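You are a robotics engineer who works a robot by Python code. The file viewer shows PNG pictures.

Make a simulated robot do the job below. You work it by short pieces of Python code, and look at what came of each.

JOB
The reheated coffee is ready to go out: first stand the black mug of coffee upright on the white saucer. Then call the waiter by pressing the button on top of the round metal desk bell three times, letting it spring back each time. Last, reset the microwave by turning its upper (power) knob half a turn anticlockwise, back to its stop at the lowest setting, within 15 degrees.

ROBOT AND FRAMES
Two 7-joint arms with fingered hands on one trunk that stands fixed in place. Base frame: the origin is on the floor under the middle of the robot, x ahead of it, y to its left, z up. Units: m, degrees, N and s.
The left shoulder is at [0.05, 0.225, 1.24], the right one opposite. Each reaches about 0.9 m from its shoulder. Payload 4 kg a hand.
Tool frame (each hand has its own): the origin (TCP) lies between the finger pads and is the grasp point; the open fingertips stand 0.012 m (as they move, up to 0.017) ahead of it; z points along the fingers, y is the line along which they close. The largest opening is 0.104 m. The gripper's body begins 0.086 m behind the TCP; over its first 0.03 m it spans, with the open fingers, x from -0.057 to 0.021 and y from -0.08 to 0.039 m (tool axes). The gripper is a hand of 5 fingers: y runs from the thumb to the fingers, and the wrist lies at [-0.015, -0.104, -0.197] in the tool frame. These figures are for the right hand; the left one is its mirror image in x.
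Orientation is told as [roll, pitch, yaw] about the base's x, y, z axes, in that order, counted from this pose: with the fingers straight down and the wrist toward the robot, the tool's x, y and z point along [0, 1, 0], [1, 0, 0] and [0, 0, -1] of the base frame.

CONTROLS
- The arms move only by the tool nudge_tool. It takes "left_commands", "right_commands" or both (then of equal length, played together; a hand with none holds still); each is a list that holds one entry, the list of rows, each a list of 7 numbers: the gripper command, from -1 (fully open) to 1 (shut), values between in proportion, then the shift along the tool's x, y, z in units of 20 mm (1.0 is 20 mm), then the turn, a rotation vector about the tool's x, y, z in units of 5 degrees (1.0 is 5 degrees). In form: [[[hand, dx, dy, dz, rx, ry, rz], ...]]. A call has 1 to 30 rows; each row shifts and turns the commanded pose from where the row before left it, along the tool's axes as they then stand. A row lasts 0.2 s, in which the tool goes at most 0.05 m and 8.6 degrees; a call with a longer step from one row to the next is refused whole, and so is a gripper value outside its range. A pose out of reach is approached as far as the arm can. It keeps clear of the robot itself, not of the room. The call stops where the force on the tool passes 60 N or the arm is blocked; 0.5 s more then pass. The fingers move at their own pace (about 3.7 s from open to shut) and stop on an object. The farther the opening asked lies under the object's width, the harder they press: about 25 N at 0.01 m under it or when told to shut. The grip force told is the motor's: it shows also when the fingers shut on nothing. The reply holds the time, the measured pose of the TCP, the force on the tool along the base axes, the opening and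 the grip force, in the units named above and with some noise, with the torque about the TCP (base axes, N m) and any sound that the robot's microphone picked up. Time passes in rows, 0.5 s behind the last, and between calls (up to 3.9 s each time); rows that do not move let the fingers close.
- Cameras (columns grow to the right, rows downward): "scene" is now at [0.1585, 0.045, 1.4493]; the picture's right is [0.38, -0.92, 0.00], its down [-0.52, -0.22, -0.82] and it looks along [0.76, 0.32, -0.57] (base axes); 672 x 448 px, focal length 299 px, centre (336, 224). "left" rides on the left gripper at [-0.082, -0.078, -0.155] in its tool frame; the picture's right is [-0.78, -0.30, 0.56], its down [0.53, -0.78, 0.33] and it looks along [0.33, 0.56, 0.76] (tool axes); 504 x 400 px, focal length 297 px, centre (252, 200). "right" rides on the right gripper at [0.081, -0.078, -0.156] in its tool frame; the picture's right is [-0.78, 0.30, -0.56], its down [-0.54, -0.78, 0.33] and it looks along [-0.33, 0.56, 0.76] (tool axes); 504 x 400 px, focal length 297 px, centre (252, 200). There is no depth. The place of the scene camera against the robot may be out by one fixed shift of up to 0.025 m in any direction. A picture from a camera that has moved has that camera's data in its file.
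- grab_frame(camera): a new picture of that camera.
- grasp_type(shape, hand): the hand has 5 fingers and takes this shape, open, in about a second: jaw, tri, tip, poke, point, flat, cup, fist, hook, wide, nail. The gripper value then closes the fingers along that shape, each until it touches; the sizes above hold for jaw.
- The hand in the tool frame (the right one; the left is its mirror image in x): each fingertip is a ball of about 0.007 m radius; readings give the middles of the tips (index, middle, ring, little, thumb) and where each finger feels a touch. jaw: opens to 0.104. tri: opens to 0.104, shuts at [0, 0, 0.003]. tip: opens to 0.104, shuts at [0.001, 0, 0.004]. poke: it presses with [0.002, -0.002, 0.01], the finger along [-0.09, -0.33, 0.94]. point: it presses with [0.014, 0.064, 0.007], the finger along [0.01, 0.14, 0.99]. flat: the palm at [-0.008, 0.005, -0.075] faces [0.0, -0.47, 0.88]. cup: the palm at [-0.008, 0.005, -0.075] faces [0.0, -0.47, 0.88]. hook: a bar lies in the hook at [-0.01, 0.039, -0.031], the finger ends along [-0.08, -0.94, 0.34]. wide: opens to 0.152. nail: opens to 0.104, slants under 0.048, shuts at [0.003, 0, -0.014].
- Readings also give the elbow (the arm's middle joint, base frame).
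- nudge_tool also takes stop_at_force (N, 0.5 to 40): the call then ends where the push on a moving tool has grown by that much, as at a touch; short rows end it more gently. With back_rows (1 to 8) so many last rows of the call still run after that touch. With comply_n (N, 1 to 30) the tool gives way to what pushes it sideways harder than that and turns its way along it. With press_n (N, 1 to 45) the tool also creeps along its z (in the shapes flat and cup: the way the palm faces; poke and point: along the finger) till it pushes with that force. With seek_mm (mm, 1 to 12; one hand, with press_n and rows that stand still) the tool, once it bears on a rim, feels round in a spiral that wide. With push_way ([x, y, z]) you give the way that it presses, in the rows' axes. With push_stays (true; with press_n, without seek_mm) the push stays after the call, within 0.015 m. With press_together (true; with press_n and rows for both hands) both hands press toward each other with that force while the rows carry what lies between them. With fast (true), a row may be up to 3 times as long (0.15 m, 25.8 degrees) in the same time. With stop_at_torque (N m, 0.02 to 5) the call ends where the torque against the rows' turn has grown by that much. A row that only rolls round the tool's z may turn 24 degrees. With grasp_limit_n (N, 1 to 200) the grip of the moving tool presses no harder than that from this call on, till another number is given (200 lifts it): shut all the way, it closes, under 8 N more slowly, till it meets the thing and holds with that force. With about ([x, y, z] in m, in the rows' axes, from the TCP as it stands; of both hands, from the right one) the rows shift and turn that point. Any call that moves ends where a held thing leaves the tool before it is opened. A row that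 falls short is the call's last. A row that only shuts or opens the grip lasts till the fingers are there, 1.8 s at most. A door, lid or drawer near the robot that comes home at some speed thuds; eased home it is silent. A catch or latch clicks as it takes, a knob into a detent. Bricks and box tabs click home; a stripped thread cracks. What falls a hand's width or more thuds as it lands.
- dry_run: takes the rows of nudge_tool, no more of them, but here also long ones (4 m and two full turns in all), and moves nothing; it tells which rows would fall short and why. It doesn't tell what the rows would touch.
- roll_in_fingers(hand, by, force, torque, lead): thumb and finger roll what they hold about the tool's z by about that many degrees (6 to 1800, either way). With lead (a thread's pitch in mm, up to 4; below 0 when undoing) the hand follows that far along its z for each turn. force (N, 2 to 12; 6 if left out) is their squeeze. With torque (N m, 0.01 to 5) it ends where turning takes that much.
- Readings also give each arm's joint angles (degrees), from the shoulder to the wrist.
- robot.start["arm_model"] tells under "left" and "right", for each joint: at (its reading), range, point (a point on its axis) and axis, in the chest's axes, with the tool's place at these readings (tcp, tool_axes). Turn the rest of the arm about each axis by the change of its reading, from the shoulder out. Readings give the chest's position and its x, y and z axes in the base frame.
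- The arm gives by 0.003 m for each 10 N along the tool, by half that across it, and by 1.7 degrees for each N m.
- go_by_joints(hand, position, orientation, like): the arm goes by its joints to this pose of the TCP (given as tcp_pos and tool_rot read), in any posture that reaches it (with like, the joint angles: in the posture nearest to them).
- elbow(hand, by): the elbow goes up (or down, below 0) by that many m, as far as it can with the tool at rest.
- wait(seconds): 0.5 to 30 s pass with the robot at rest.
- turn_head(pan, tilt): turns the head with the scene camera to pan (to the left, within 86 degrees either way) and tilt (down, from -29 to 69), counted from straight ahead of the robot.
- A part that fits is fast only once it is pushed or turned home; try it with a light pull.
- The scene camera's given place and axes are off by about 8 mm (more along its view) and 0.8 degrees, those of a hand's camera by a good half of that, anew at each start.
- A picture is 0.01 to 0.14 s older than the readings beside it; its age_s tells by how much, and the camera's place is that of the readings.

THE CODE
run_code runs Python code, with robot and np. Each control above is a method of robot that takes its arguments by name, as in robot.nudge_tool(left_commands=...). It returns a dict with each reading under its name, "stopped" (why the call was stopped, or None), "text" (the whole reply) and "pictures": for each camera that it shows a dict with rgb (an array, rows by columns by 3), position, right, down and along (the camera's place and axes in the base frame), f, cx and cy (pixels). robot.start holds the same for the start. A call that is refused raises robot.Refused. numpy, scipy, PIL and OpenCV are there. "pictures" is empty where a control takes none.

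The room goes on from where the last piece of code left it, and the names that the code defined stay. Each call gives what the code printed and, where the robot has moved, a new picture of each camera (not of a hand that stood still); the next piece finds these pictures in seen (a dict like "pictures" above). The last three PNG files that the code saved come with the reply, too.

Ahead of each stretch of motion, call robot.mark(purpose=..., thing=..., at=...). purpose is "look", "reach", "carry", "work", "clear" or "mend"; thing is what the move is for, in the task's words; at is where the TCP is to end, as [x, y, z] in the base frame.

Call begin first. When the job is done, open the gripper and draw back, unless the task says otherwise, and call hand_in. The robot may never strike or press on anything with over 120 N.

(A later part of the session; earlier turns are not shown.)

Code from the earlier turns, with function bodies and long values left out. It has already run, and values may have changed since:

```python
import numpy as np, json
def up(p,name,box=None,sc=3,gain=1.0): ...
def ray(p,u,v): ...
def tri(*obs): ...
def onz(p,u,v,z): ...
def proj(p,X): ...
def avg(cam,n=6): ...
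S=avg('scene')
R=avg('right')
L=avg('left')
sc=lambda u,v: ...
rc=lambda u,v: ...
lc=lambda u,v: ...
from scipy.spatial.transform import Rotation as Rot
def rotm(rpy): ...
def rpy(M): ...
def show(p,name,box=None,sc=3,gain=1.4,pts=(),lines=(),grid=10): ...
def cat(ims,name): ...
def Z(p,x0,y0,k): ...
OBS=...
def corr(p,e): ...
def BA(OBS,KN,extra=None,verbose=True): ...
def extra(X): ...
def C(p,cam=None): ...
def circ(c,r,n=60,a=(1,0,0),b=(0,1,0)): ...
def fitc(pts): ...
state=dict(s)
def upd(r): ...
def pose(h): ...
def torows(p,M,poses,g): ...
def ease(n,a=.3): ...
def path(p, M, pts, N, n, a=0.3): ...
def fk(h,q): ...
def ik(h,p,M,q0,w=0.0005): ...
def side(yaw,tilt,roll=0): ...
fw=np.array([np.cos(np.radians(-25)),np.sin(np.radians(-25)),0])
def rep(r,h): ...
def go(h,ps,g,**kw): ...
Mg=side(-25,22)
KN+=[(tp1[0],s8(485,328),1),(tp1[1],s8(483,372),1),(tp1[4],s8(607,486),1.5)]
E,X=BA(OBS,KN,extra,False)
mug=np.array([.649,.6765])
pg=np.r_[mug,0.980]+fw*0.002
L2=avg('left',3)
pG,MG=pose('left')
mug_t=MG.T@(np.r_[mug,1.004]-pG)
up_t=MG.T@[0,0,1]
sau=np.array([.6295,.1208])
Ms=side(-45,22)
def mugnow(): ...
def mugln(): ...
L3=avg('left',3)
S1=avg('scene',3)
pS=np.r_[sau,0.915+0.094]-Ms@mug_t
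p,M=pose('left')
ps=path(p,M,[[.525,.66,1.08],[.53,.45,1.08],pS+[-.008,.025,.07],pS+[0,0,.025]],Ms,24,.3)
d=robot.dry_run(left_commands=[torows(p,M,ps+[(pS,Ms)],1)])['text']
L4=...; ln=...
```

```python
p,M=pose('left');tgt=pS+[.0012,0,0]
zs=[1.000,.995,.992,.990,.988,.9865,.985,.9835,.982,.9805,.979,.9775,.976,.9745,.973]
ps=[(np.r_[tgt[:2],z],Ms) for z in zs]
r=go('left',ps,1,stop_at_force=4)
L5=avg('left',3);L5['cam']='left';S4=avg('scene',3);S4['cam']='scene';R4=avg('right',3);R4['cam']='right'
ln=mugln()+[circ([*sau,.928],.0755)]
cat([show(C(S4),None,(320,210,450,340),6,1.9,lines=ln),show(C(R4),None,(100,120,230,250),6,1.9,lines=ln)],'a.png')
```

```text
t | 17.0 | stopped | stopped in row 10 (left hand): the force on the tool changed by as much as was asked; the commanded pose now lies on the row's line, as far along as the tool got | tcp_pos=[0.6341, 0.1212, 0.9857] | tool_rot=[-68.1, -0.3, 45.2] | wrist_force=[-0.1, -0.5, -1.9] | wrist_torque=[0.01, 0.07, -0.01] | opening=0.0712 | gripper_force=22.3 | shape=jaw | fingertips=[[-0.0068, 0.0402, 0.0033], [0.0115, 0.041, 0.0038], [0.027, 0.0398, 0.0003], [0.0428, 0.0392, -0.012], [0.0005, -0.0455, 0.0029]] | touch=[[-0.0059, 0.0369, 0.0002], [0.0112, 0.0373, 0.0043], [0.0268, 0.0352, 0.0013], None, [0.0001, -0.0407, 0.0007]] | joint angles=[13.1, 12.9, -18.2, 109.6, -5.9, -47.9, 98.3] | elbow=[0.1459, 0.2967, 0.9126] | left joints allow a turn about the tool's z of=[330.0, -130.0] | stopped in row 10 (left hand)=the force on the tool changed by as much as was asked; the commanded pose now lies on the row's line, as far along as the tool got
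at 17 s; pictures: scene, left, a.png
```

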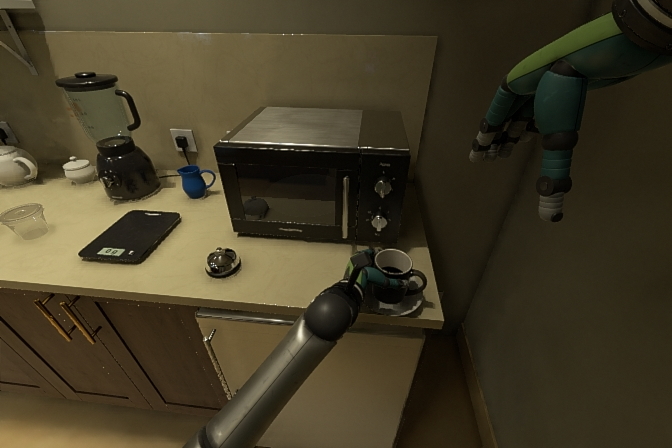

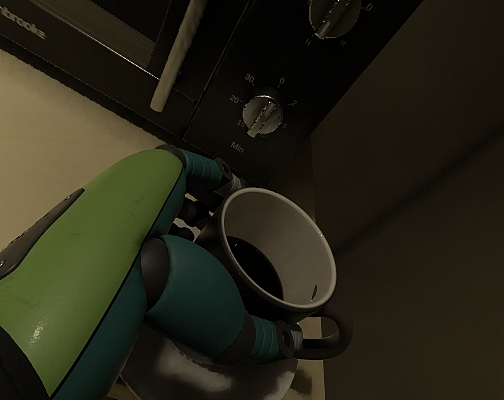

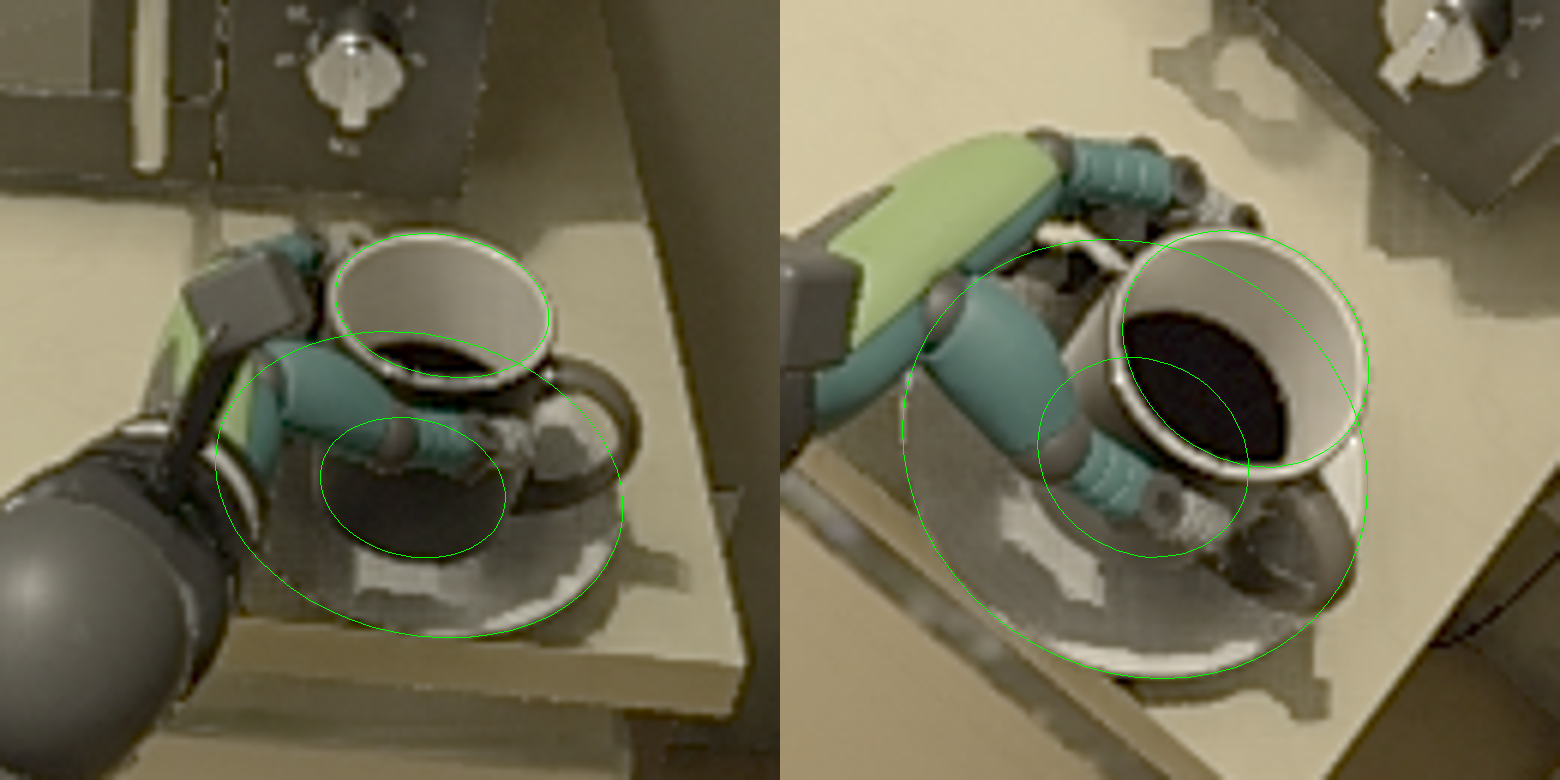

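```python
p,M=pose('left');back=p-M[:,2]*0.10+[0,0,.025]
robot.mark(purpose='clear',thing='black mug of coffee',at=back.tolist())
r=go('left',[(p,M)],-1)
if r['left_opening']>0.098:
    p,M=pose('left');r=go('left',path(p,M,[p-M[:,2]*0.06,back],M,7),-1)
L6=avg('left',4);L6['cam']='left';S6=avg('scene',4);S6['cam']='scene';R6=avg('right',4);R6['cam']='right'
ln=[circ([*sau,.928],.0755),circ([*sau,1.009],.038),circ([*sau,.917],.035)]
cat([show(C(S6),None,(320,210,450,340),6,1.9,lines=ln),show(C(R6),None,(100,120,230,250),6,1.9,lines=ln)],'a.png')
show(C(L6),'b.png',None,3,1.8,lines=ln,pts=list(X.values()))
```

```text
t | 18.4 | stopped | None | tcp_pos=[0.6341, 0.1212, 0.9858] | tool_rot=[-68.2, -0.3, 45.2] | wrist_force=[-0.1, -0.6, 0.2] | mean force=[0.04, 0.02, -0.4] | wrist_torque=[0.0, 0.01, 0.01] | opening=0.1032 | gripper_force=0.2 | shape=jaw | fingertips=[[-0.0061, 0.0545, 0.0034], [0.0106, 0.059, 0.0038], [0.028, 0.0601, 0.0001], [0.0431, 0.0571, -0.019], [0.0, -0.0589, 0.0023]] | joint angles=[13.1, 12.8, -18.2, 109.5, -5.9, -47.7, 98.4] | elbow=[0.1459, 0.2967, 0.9126] | left joints allow a turn about the tool's z of=[330.0, -130.0]
t | 20.3 | stopped | None | tcp_pos=[0.5675, 0.1862, 1.0472] | tool_rot=[-68.2, -0.3, 45.2] | wrist_force=[0.5, 0.0, -0.1] | wrist_torque=[0.02, 0.02, 0.0] | opening=0.1033 | gripper_force=0.2 | shape=jaw | fingertips=[[-0.006, 0.0572, 0.0032], [0.0106, 0.059, 0.0038], [0.028, 0.0601, 0.0001], [0.0431, 0.0571, -0.019], [0.0, -0.0589, 0.0023]] | joint angles=[7.4, 24.3, -10.4, 127.4, 6.1, -57.5, 97.6] | elbow=[0.1071, 0.3689, 0.9245] | left joints allow a turn about the tool's z of=[330.0, -100.0]
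at 20 s; pictures: scene, left, a.png, b.png
```

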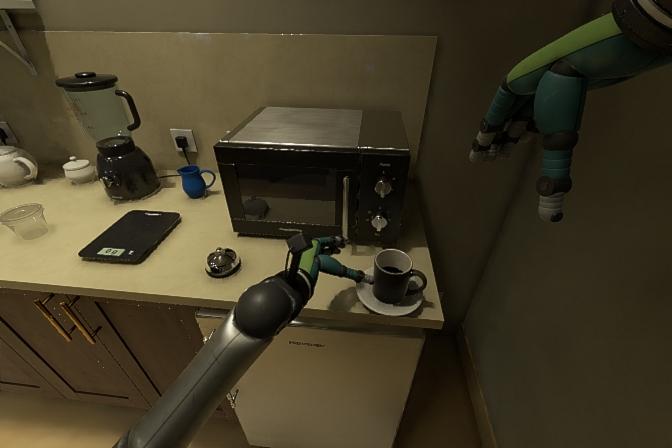

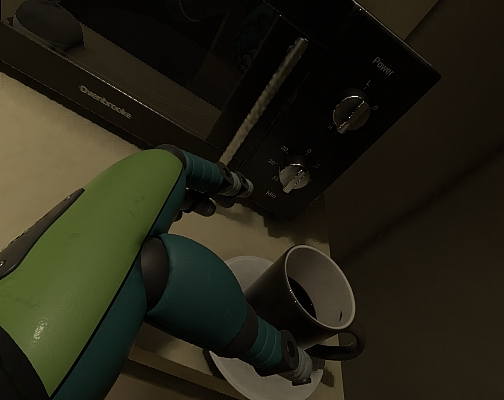

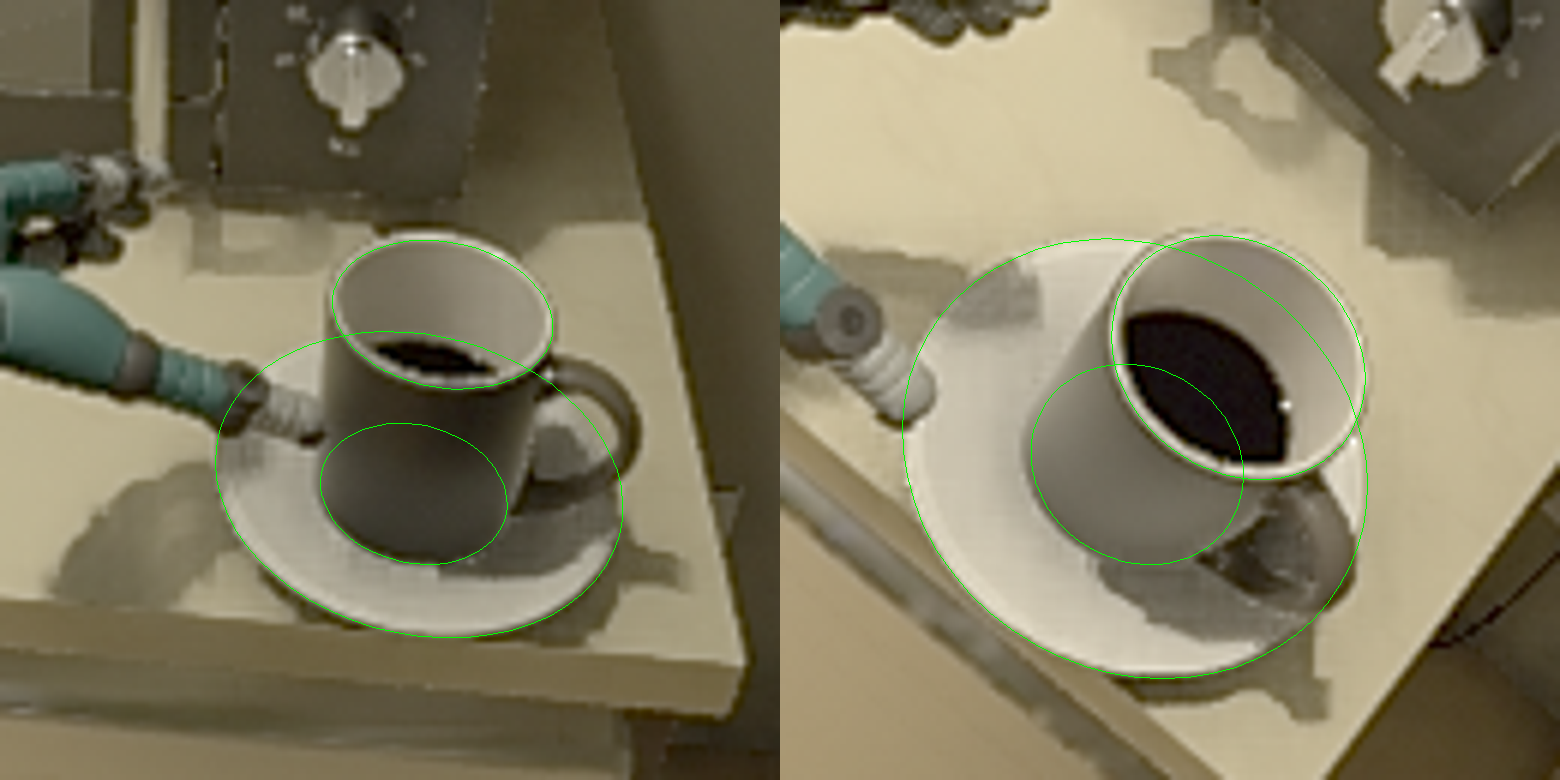

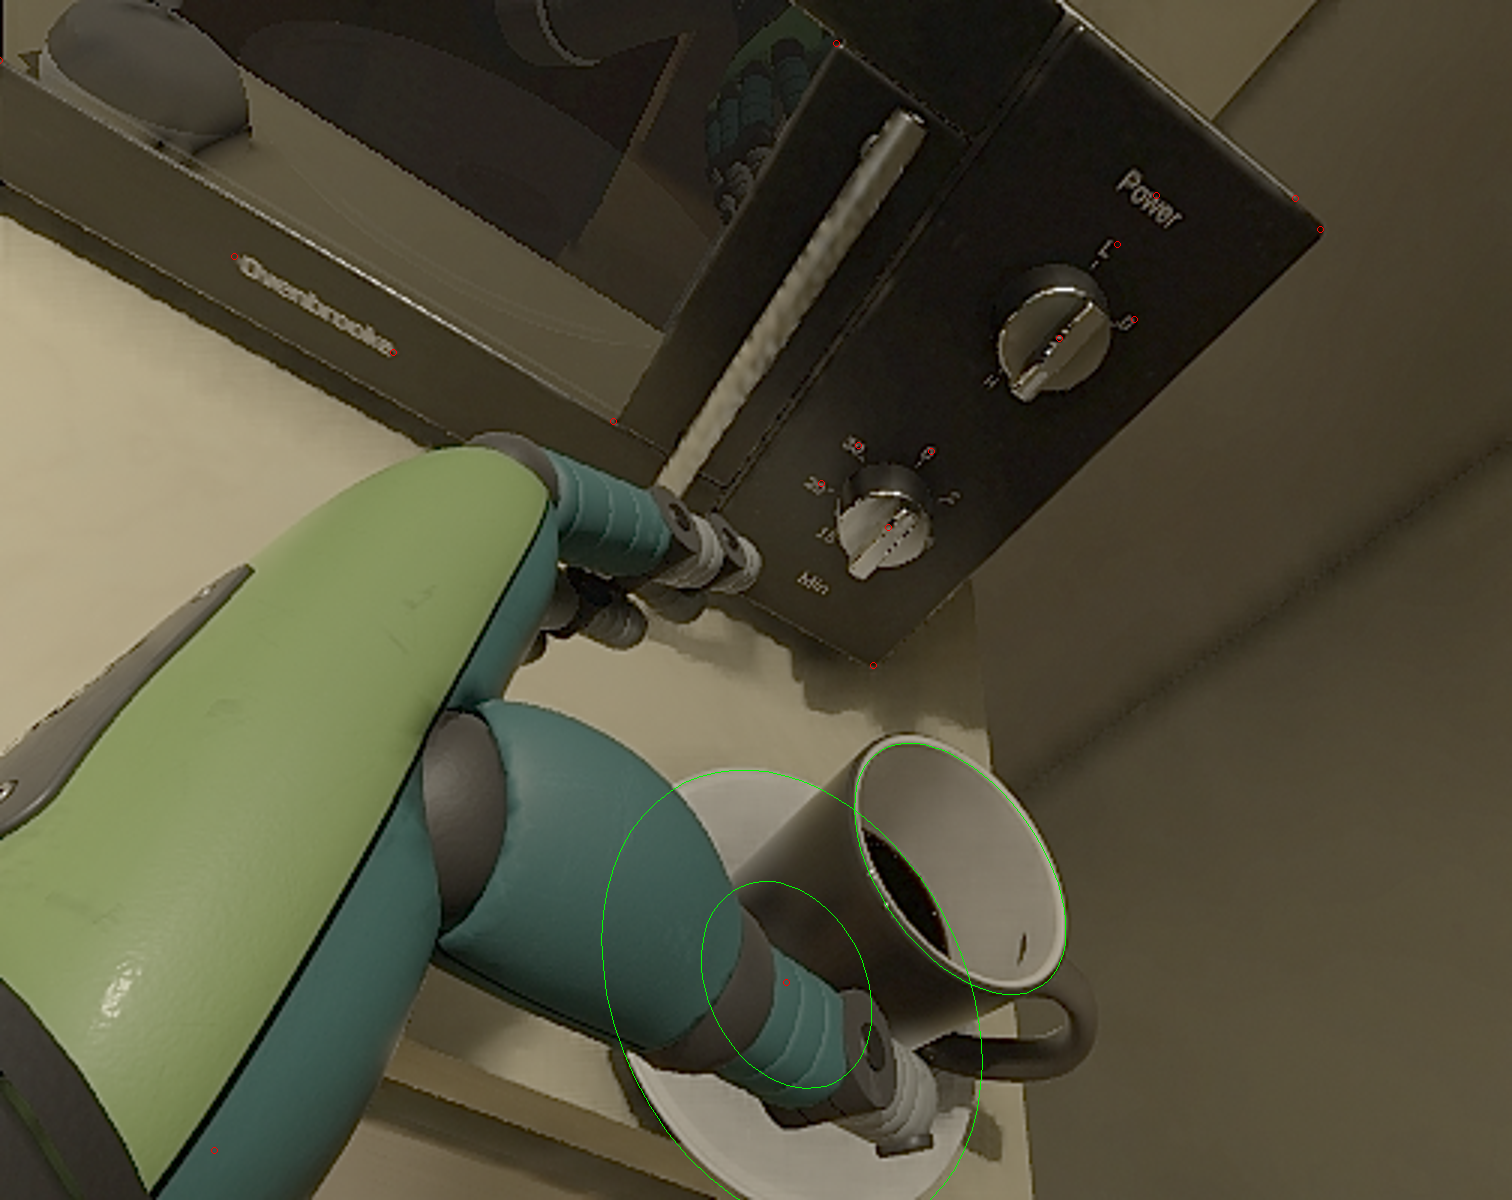

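```python
l6=Z(L6,0,0,3);l4=Z(L4,0,0,3)
for n,q in dict(winTR=(840,44),winBR=(615,424),logoL=(240,262),logoR=(395,350),power=(1150,199),m0=(1105,249),m1=(1127,323),t0=(927,453),t5=(853,446),t4=(816,486),mwTR=(1323,233),mwBR=(875,667),knobU=(1055,340),knobL=(884,531)).items():OBS[n].append(l6(*q))
for n,q in dict(winBR=(416,258),logoR=(125,159),m1=(1047,88),t0=(805,288),t5=(712,280),t4=(670,338),knobU=(947,98),knobL=(750,387)).items():OBS[n].append(l4(*q))
OBS['mH']=[l6(990,381),l4(877,182)]
E,X=BA(OBS,KN,extra,False);print((E[:,:3]*1000).round(1),np.degrees(E[:,3:]).round(2))
for n in['mwBL','mwBR','mwTR','saucer','corner','knobU','knobL','power','m0','m1','mH','t0','t4','t5']:print(n,X[n].round(4))
Sc,Lc=C(S),C(L);l8=Z(Lc,245,115,8);s7=Z(Sc,70,120,7)
for z in(.91,.914):
  print('bell L',fitc([onz(*l8(*q),z) for q in[(850,835),(910,874),(990,888),(1080,865),(1150,812),(1195,735),(1200,660)]])[:2],'S',fitc([onz(*s7(*q),z) for q in[(965,1075),(1000,1097),(1050,1103),(1110,1090),(1160,1058),(1193,1012)]])[:2])
bell=np.array([.558,.528])
ln=[circ([*bell,.912],.043),circ([*bell,.97],.007),[[*bell,.912],[*bell,.97]]]
cat([show(Lc,None,(340,170,402,232),12,1.6,lines=ln),show(Sc,None,(198,238,248,288),15,1.6,lines=ln)],'a.png')
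cat([show(Lc,None,(340,170,402,232),12,1.6),show(Sc,None,(198,238,248,288),15,1.6)],'b.png')
p,M=pose('left');fd=np.array([.09,-.33,.94]);fd/=np.linalg.norm(fd)
for o in[(-10,-20,30),(-15,-20,40),(-15,-20,50),(-20,-20,60)]:
    Mb=rotm(o);pb=np.r_[bell,.97]-Mb@[-.002,-.002,.01]
    ps=path(p,M,[[.52,.35,1.08],pb+[0,0,.10],pb+[0,0,.025]],Mb,14)
    print(o,(Mb@fd).round(2),Rot.from_matrix(M.T@Mb).magnitude()*57.3,'cam',(pb+Mb@[-.082,-.078,-.155]).round(3),robot.dry_run(left_commands=[torows(p,M,ps+[(pb-[0,0,.01],Mb)],-1)])['text'].split('\n')[0])
```

```text
[[-13.   11.3   5.8]
 [ -0.2  -6.1   4.8]
 [ -6.7  -2.2   7.5]] [[-0.81  0.2  -0.27]
 [-0.02  0.06 -0.25]
 [ 0.18  0.27 -0.44]]
mwBL [0.671  0.5814 0.9236]
mwBR [0.8009 0.1432 0.9239]
mwTR [0.8007 0.1435 1.1744]
saucer [0.6295 0.1205 0.9139]
corner [ 0.605  -0.0046  0.9088]
knobU [0.7611 0.189  1.1042]
knobL [0.7609 0.1891 1.0067]
power [0.7816 0.1953 1.1517]
m0 [0.7816 0.1955 1.1321]
m1 [0.7876 0.1718 1.1182]
mH [0.7821 0.1952 1.0735]
t0 [0.7808 0.1952 1.0358]
t4 [0.7715 0.2222 0.997 ]
t5 [0.7737 0.2203 1.021 ]
bell L (array([0.5585, 0.5275]), np.float64(0.044)) S (array([0.5581, 0.5291]), np.float64(0.0412))
bell L (array([0.557 , 0.5266]), np.float64(0.0436)) S (array([0.555 , 0.5255]), np.float64(0.0408))
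(-10, -20, 30) [ 0.05 -0.06 -1.  ] 60.31561239431015 cam [0.469 0.419 1.11 ] every row is in reach
(-15, -20, 40) [ 0.11 -0.11 -0.99] 55.83339158794747 cam [0.478 0.416 1.113] every row is in reach
(-15, -20, 50) [ 0.13 -0.09 -0.99] 57.463787764535475 cam [0.499 0.404 1.113] every row is in reach
(-20, -20, 60) [ 0.21 -0.12 -0.97] 56.084189850060255 cam [0.507 0.403 1.115] every row is in reach
at 20 s; pictures: scene, a.png, b.png
```

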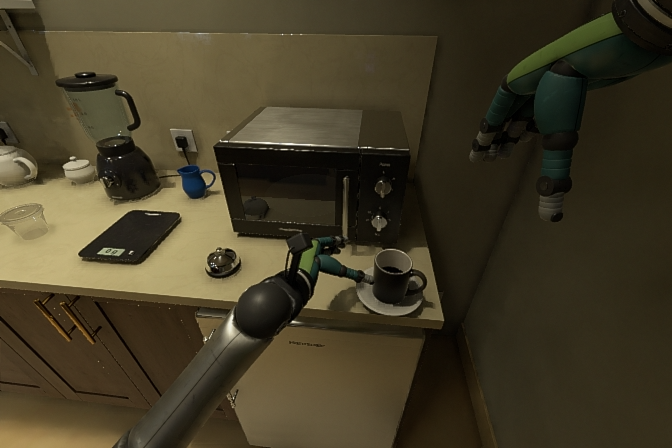

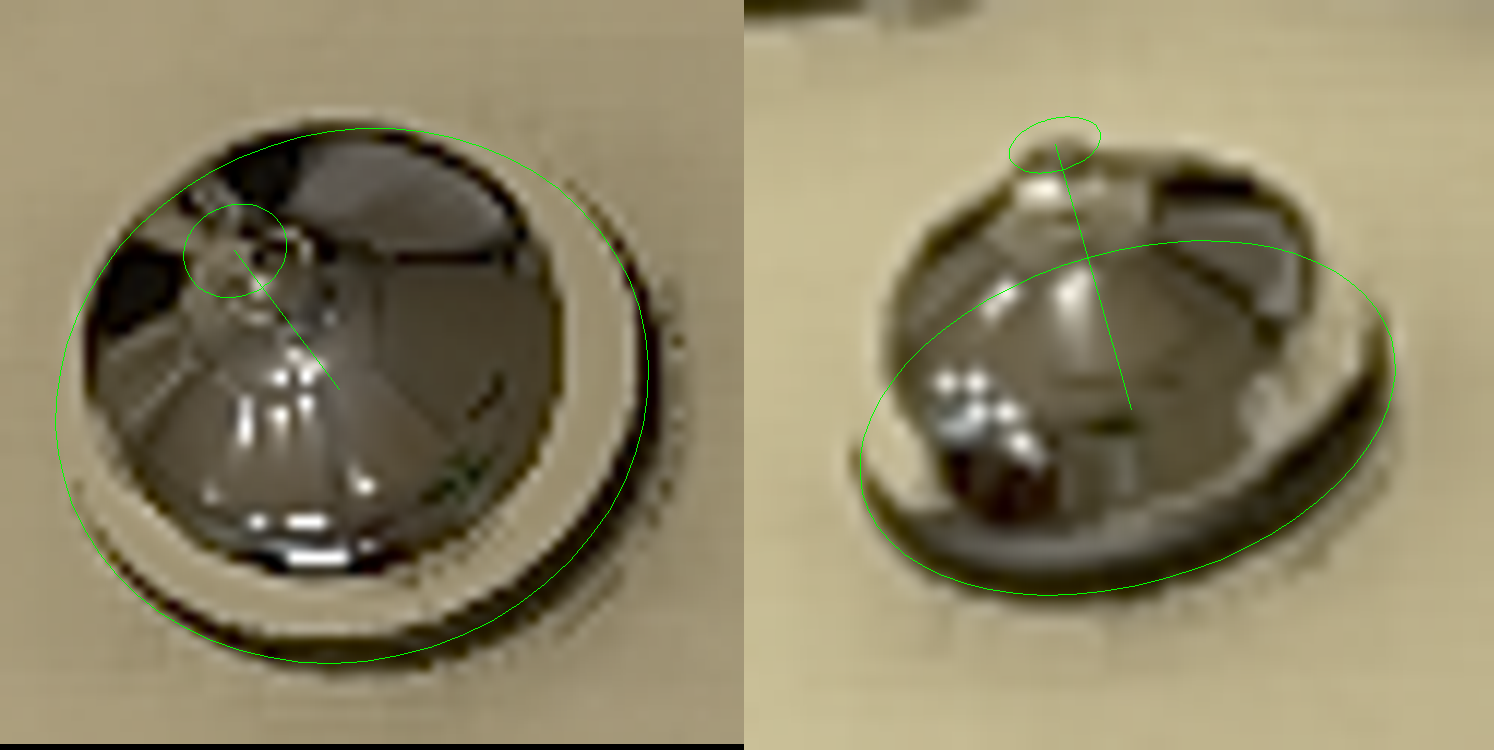

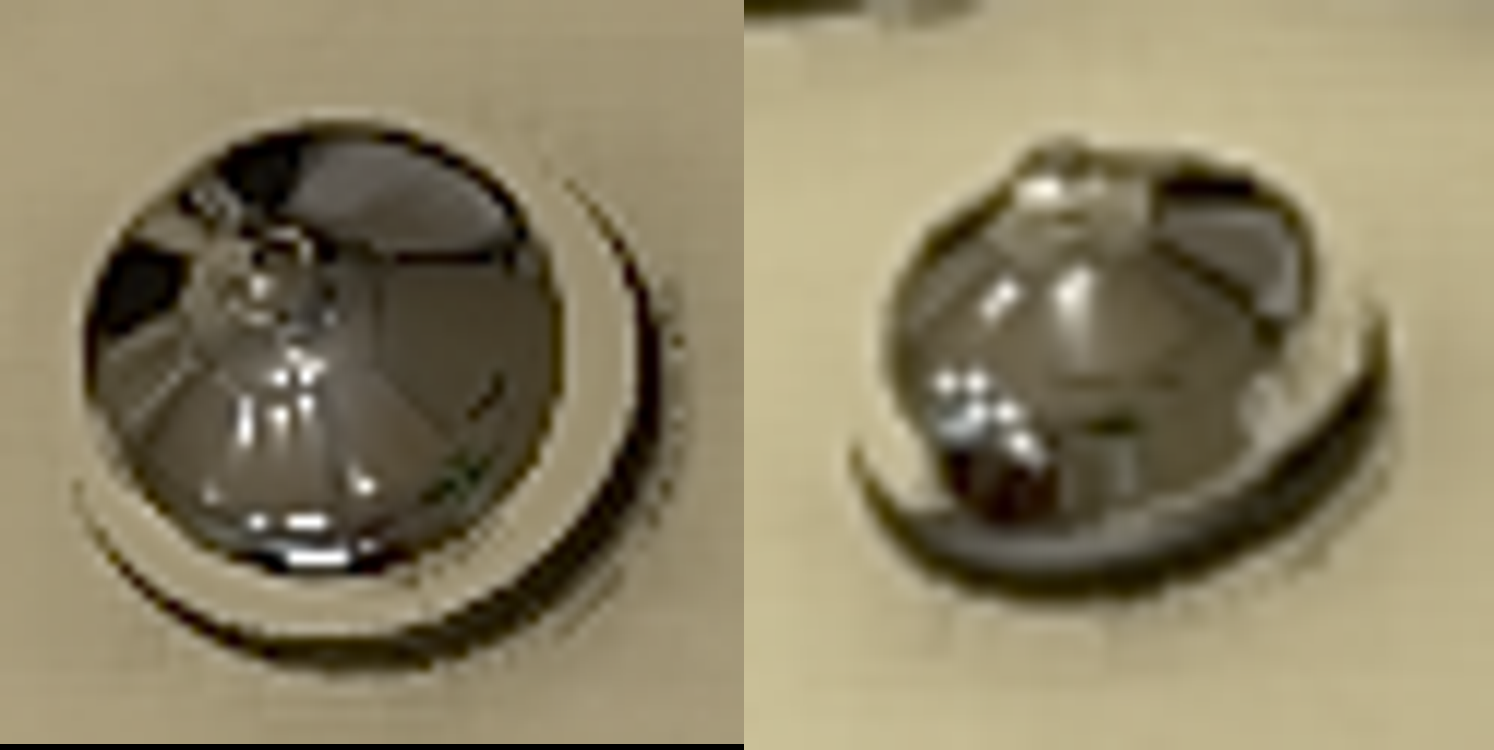

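```python
bell=np.array([.557,.5265]);Mb=rotm((-12,-20,38));tipo=np.array([-.002,-.002,.01])
pb=np.r_[bell,.966]-Mb@tipo
robot.mark(purpose='reach',thing='button of the desk bell',at=pb.tolist())
r=upd(robot.grasp_type(shape='poke',hand='left'));rep(r,'left')
p,M=pose('left');ps=path(p,M,[[.53,.35,1.07],pb+[0,0,.10],pb+[0,0,.025]],Mb,15)
r=go('left',ps,-1)
L7=avg('left',5);L7['cam']='left';S7=avg('scene',5);S7['cam']='scene'
p,M=pose('left');tp=p+np.array(state['left_fingertips'])@M.T;print(tp)
ln=[circ([*bell,.912],.043),circ([*bell,.965],.007),[tp[0],tp[0]-[0,0,.03]]]
show(C(L7),'a.png',(160,120,400,340),5,1.6,lines=ln,pts=tp)
show(C(S7),'b.png',(170,200,270,290),10,1.6,lines=ln,pts=tp)
```

```text
t | 21.9 | stopped | None | tcp_pos=[0.5676, 0.1863, 1.0472] | tool_rot=[-68.1, -0.4, 45.2] | wrist_force=[-0.4, -0.4, -0.4] | wrist_torque=[0.04, 0.0, -0.03] | opening=0.0001 | gripper_force=0.1 | shape=poke | fingertips=[[-0.0023, 0.0059, 0.0052], [0.009, -0.0029, -0.046], [0.025, -0.0084, -0.0495], [0.0386, -0.0088, -0.0554], [-0.0097, 0.0003, -0.0391]] | joint angles=[7.4, 24.3, -10.4, 127.4, 6.0, -57.4, 97.6] | elbow=[0.1071, 0.3689, 0.9245]
t | 25.4 | stopped | None | tcp_pos=[0.5513, 0.5294, 1.0028] | tool_rot=[-12.0, -19.9, 38.0] | wrist_force=[0.5, 0.3, 0.1] | wrist_torque=[-0.02, -0.03, 0.0] | opening=0.0001 | gripper_force=0.0 | shape=poke | fingertips=[[-0.0026, -0.0004, 0.0034], [0.0089, -0.0044, -0.0468], [0.0244, -0.0059, -0.0544], [0.0373, -0.0094, -0.0614], [-0.0063, -0.0028, -0.0405]] | joint angles=[-0.2, 65.5, 2.8, 108.4, 25.0, -58.3, 64.8] | elbow=[0.0706, 0.5455, 1.0977] | left joints allow a turn about the tool's z of=[40.0, -120.0]
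[[0.5537516  0.52719099 1.00004502]
 [0.5249074  0.53217518 1.04260627]
 [0.51235935 0.54361674 1.04605552]
 [0.49998436 0.55180784 1.04878047]
 [0.53685813 0.52098234 1.04032806]]
at 25 s; pictures: scene, left, a.png, b.png
```

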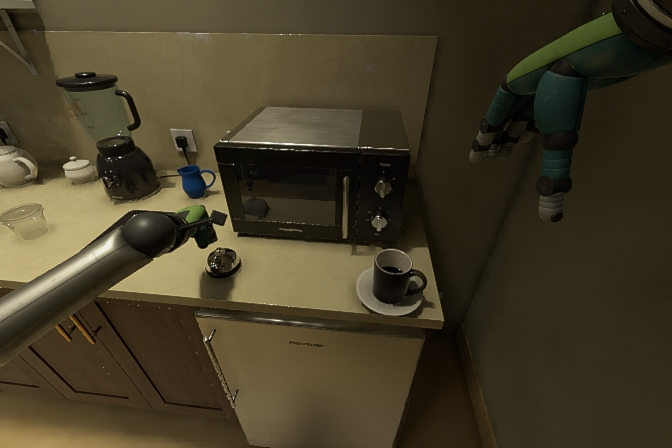

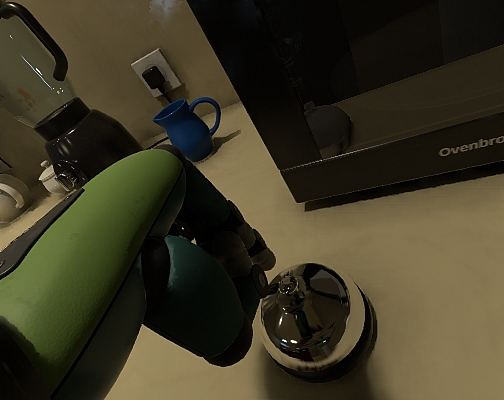

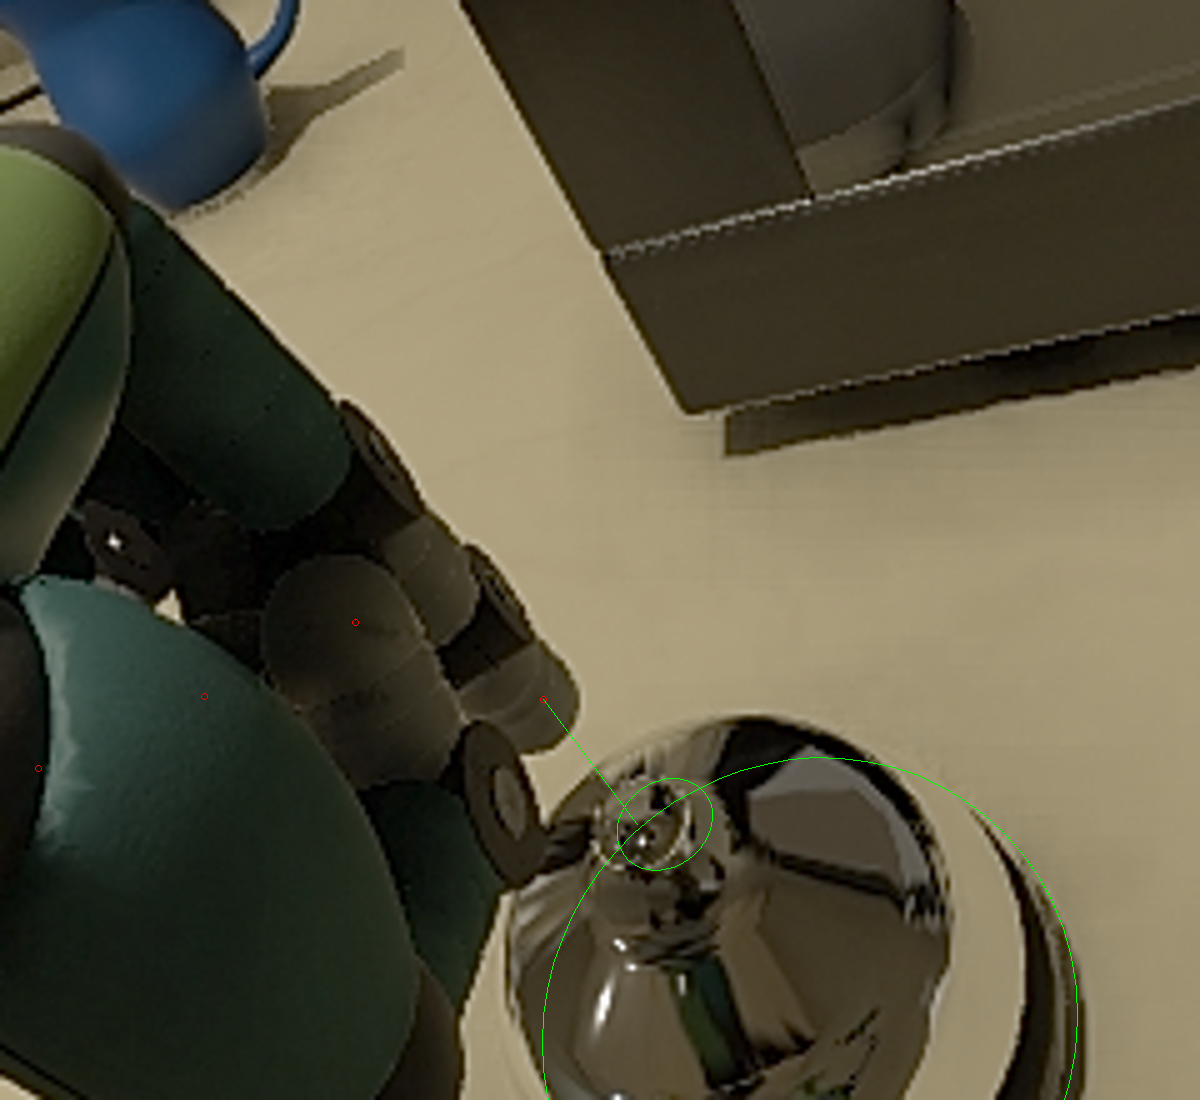

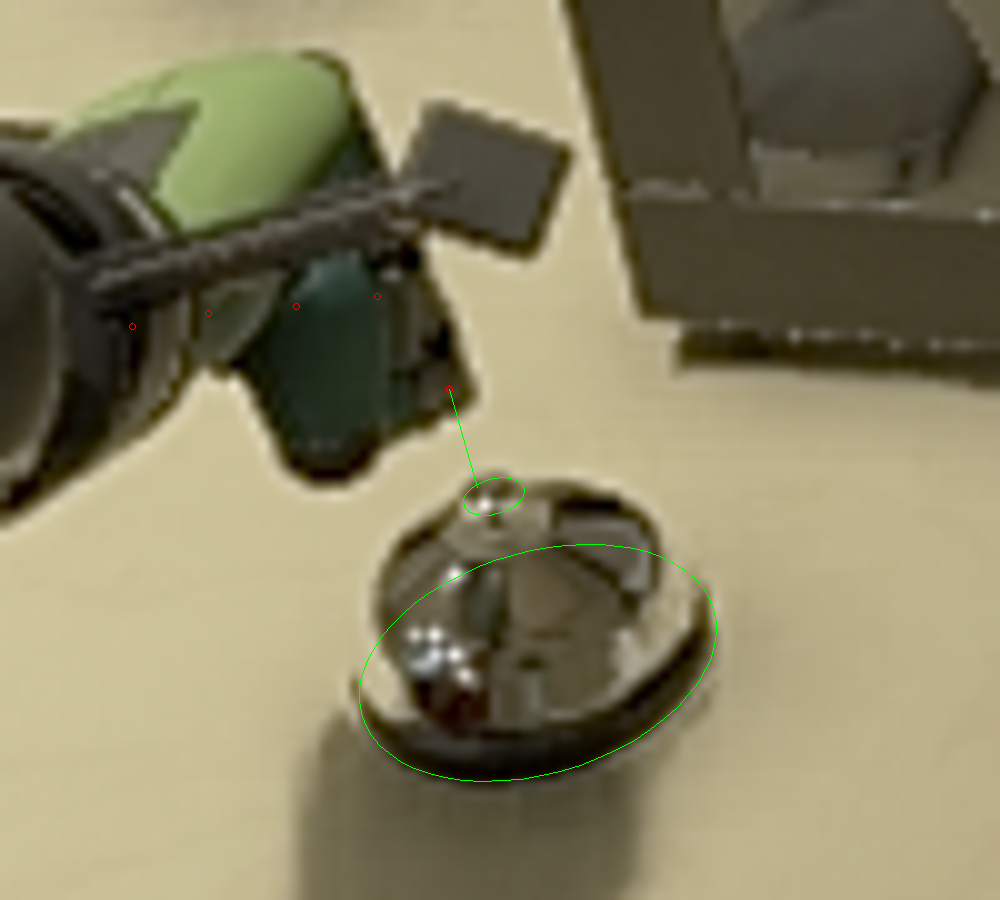

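```python
b,e=tri((C(L7),160+645/5,120+825/5),(C(S7),170+49.2,200+49.7),(C(L),340+262/12,170+278/12));print(b,e)
tipc=np.array(state['left_fingertips'][0])
btn=np.array([(b[0]+.557)/2,(b[1]+.5275)/2]);print(btn)
at=lambda z:np.r_[btn,z+.007]-Mb@tipc   # z: height of the fingertip's underside
if np.linalg.norm(b[:2]-bell)<.005:
    robot.mark(purpose='work',thing='button of the desk bell',at=at(.96).tolist())
    p,M=pose('left')
    ps=[(at(z),Mb) for z in [.988,.983,.978,.974,.971,.968,.9655,.963,.9605,.958,.9555,.953,.9505]]
    ps+=[(ps[-1][0]+[0,0,d],Mb) for d in(.01,.02)]
    r=go('left',ps,-1,stop_at_force=7,back_rows=2);print(r['text'])
    p,M=pose('left');print((p+M@tipc))
```

```text
[0.5547 0.5256 0.9677] [0.0016, 0.0011, 0.0006]
[0.55585 0.52655]
t | 28.6 | stopped | None | tcp_pos=[0.5525, 0.5262, 0.9932] | tool_rot=[-12.2, -20.0, 38.1] | wrist_force=[0.3, 0.2, -0.6] | wrist_torque=[0.0, 0.0, -0.02] | opening=0.0001 | gripper_force=0.1 | shape=poke | fingertips=[[-0.0029, -0.0006, 0.0033], [0.0089, -0.0044, -0.0468], [0.0244, -0.0059, -0.0544], [0.0373, -0.0094, -0.0614], [-0.0059, -0.0038, -0.0406]] | joint angles=[-0.1, 64.0, 2.4, 108.1, 23.5, -58.0, 64.6] | elbow=[0.0701, 0.5429, 1.0876] | left joints allow a turn about the tool's z of=[40.0, -80.0] | a touch in row 10; it went on from row 14= | heard=click
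time: 28.6
left_tcp_pos: [0.5525, 0.5262, 0.9932]
left_tool_rot: [-12.2, -20.0, 38.1]
left_wrist_force: [0.3, 0.2, -0.6]
left_wrist_torque: [0.0, 0.0, -0.02]
left_opening: 0.0001
left_gripper_force: 0.1
left_shape: poke
left_fingertips: [[-0.0029, -0.0006, 0.0033], [0.0089, -0.0044, -0.0468], [0.0244, -0.0059, -0.0544], [0.0373, -0.0094, -0.0614], [-0.0059, -0.0038, -0.0406]]
left_joint angles: [-0.1, 64.0, 2.4, 108.1, 23.5, -58.0, 64.6]
left_elbow: [0.0701, 0.5429, 1.0876]
right_tcp_pos: [0.4614, -0.0002, 1.3065]
right_tool_rot: [-0.1, 0.0, 27.2]
right_wrist_force: [0.7, 0.3, 0.2]
right_wrist_torque: [-0.02, 0.0, 0.03]
right_opening: 0.104
right_gripper_force: 0.1
right_shape: jaw
right_fingertips: [[0.0064, 0.0586, 0.0023], [-0.011, 0.0589, 0.0042], [-0.0279, 0.0589, 0.0009], [-0.043, 0.057, -0.0191], [-0.0004, -0.0584, 0.0021]]
right_joint angles: [117.5, 27.5, -75.9, 104.1, 91.1, -86.6, 53.6]
right_elbow: [0.3314, -0.3703, 1.3923]
left joints allow a turn about the tool's z of: [40.0, -80.0]
a touch in row 10; it went on from row 14
chest position: [-0.0006, -0.0002, 1.241]
chest axes: [[1.0, 0.0, 0.0], [0.0, 1.0, 0.0], [0.0, 0.0, 1.0]]
head pan, tilt: [22.5, 34.6]
heard: click
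[0.55496217 0.5239882  0.9904567 ]
at 29 s; pictures: scene, left
```

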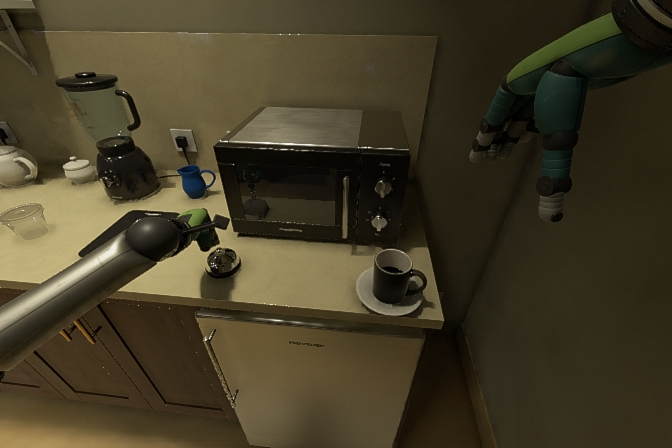

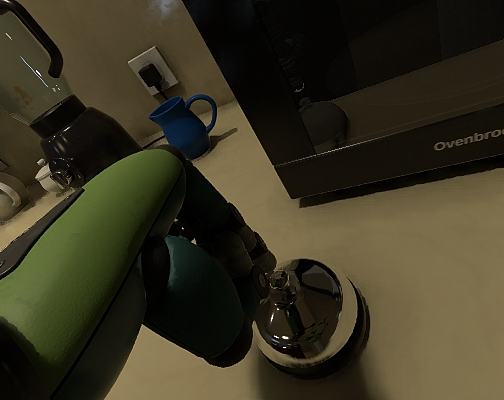

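```python
L8=avg('left',4);L8['cam']='left';ims=[show(C(L8),None,(245,245,325,325),7,1.6,lines=[circ(b,.007)])]
for i in range(2):
    ps=[(at(z),Mb) for z in [.978,.974,.971,.968,.9655,.963,.9605,.958,.9555,.953]]
    ps+=[(ps[-1][0]+[0,0,d],Mb) for d in(.01,.02)]
    r=go('left',ps,-1,stop_at_force=7,back_rows=2)
    p,M=pose('left');print((p+M@tipc))
    L8=avg('left',4);L8['cam']='left';ims.append(show(C(L8),None,(245,245,325,325),7,1.6,lines=[circ(b,.007)]))
    if 'click' not in str(r.get('heard')):break
cat(ims,'a.png')
```

```text
t | 32.0 | stopped | None | tcp_pos=[0.5552, 0.5302, 0.9927] | tool_rot=[-12.1, -20.0, 38.1] | wrist_force=[0.9, 0.3, -0.6] | wrist_torque=[0.01, 0.02, 0.0] | opening=0.0001 | gripper_force=0.1 | shape=poke | fingertips=[[-0.0014, 0.0003, 0.0029], [0.0089, -0.0044, -0.0468], [0.0244, -0.0059, -0.0544], [0.0373, -0.0094, -0.0614], [-0.0063, -0.0034, -0.0407]] | joint angles=[0.9, 63.5, 2.1, 107.2, 23.7, -57.8, 63.7] | elbow=[0.0748, 0.5413, 1.0842] | left joints allow a turn about the tool's z of=[40.0, -80.0] | a touch in row 10; it went on from row 11= | heard=click
[0.55766071 0.52799322 0.98995136]
t | 35.0 | stopped | None | tcp_pos=[0.5526, 0.5292, 0.9918] | tool_rot=[-11.5, -20.0, 37.9] | wrist_force=[0.9, 0.7, 0.4] | wrist_torque=[0.02, 0.02, 0.03] | opening=0.0001 | gripper_force=0.1 | shape=poke | fingertips=[[-0.0031, -0.0004, 0.0028], [0.0089, -0.0044, -0.0468], [0.0244, -0.0059, -0.0544], [0.0373, -0.0094, -0.0614], [-0.0059, -0.0039, -0.0423]] | joint angles=[0.4, 63.2, 2.5, 107.8, 23.3, -58.4, 63.4] | elbow=[0.0715, 0.5345, 1.085] | left joints allow a turn about the tool's z of=[40.0, -80.0] | a touch in row 9; it went on from row 11= | heard=click
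[0.55504416 0.52701488 0.98901947]
at 35 s; pictures: scene, a.png
```

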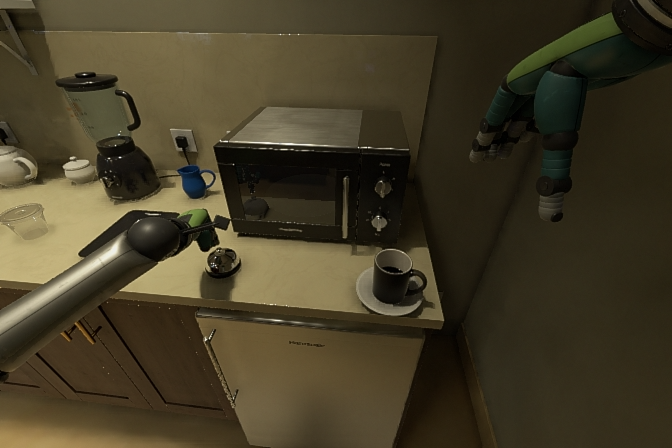

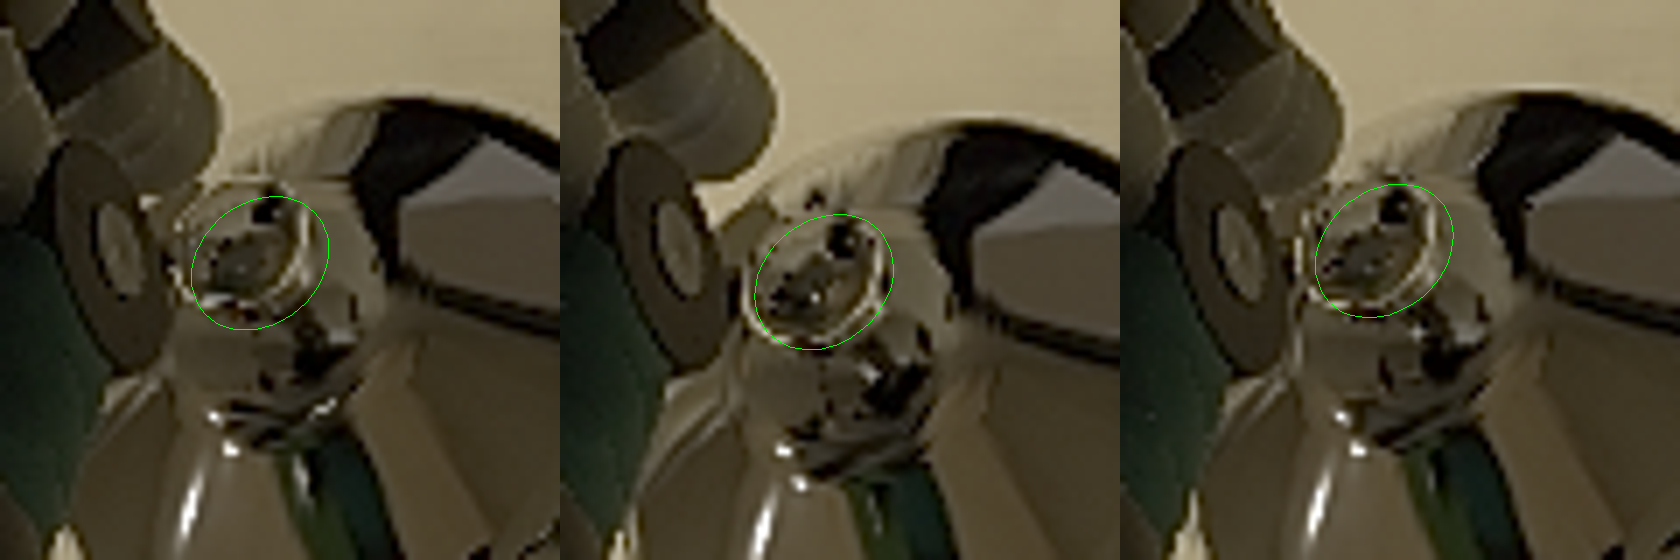

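```python
yaw=np.degrees(np.arctan2(*(X['mwBR']-X['mwBL'])[[0]],(X['mwBL']-X['mwBR'])[1]));print(yaw)
nrm=np.array([np.cos(np.radians(yaw)),np.sin(np.radians(yaw)),0]);lat=np.array([-nrm[1],nrm[0],0]);UP=np.array([0,0,1.])
kb=(X['m0']+X['mH'])/2;print(kb)
def kln(): return [circ(kb-nrm*d,r,a=lat,b=UP) for d,r in[(0,.021),(.021,.02)]]+[[kb-nrm*.03+UP*a+lat*c for a,c in[(.019,.004),(.019,-.004),(-.019,-.004),(-.019,.004),(.019,.004)]]]
cat([show(C(L4),None,(280,0,360,80),7,2,lines=kln()),show(C(L6),None,(320,75,390,145),8,2,lines=kln()),show(C(R),None,(215,75,255,115),14,1.6,lines=kln())],'a.png')
pk=kb-nrm*.016
for h in('left','right'):
    p,M=pose(h)
    for r0 in ([30,15,0,-20] if h=='left' else [150,135,110,90]):
        Mk=side(yaw,0,r0)
        ps=path(p,M,[p+[0,0,.07],pk-nrm*.2+[0,0,.02],pk-nrm*.05] if h=='left' else [pk-nrm*.2+[0,0,.05],pk-nrm*.05],Mk,10)+[(pk,Mk)]+[(pk,side(yaw,0,r0-a)) for a in range(10,200,10)]
        print(h,r0,robot.dry_run(**{h+'_commands':[torows(p,M,ps,-1)]})['text'].split('\n')[0])
```

```text
16.5140495209666
[0.78184463 0.19535934 1.10283645]
left 30 left hand would fall short: row 18, 19, 20, 21, 22, 23, 24, 25, 26, 27, 28, 29, 30 (row 18: the arm would meet the robot's body; short by 0.001 m and 10.0 degrees; another posture of the arm reaches the last pose)
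left 15 left hand would fall short: row 16, 17, 18, 19, 20, 21, 22, 23, 24, 25, 26, 27, 28, 29, 30 (row 16: the arm would meet the robot's body; short by 0.001 m and 5.0 degrees; another posture of the arm reaches the last pose)
left 0 left hand would fall short: row 15, 16, 17, 18, 19, 20, 21, 22, 23, 24, 25, 26, 27, 28, 29, 30 (row 15: the arm would meet the robot's body; short by 0.001 m and 9.0 degrees; another posture of the arm reaches the last pose)
left -20 left hand would fall short: row 13, 14, 15, 16, 17, 18, 19, 20, 21, 22, 23, 24, 25, 26, 27, 28, 29, 30 (row 13: the arm would meet the robot's body; short by 0.001 m and 9.0 degrees; another posture of the arm reaches the last pose)
right 150 right hand would fall short: row 11, 12, 13, 14, 15, 16, 17, 18 (row 11: the arm would meet the robot's body; short by 0.05 m and 1.0 degrees; another posture of the arm reaches the last pose)
right 135 right hand would fall short: row 11, 12, 13, 14, 15, 16 (row 11: the arm would meet the robot's body; short by 0.043 m and 0.0 degrees; another posture of the arm reaches the last pose)
right 110 right hand would fall short: row 11, 12, 13 (row 11: the arm would meet the robot's body; short by 0.02 m and 0.0 degrees; another posture of the arm reaches the last pose)
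right 90 right hand would fall short: row 26 (row 26: joint 3 at its end (1 is at the shoulder); short by 0.001 m and 9.0 degrees; another posture of the arm reaches the last pose)
at 35 s; pictures: scene, a.png
```

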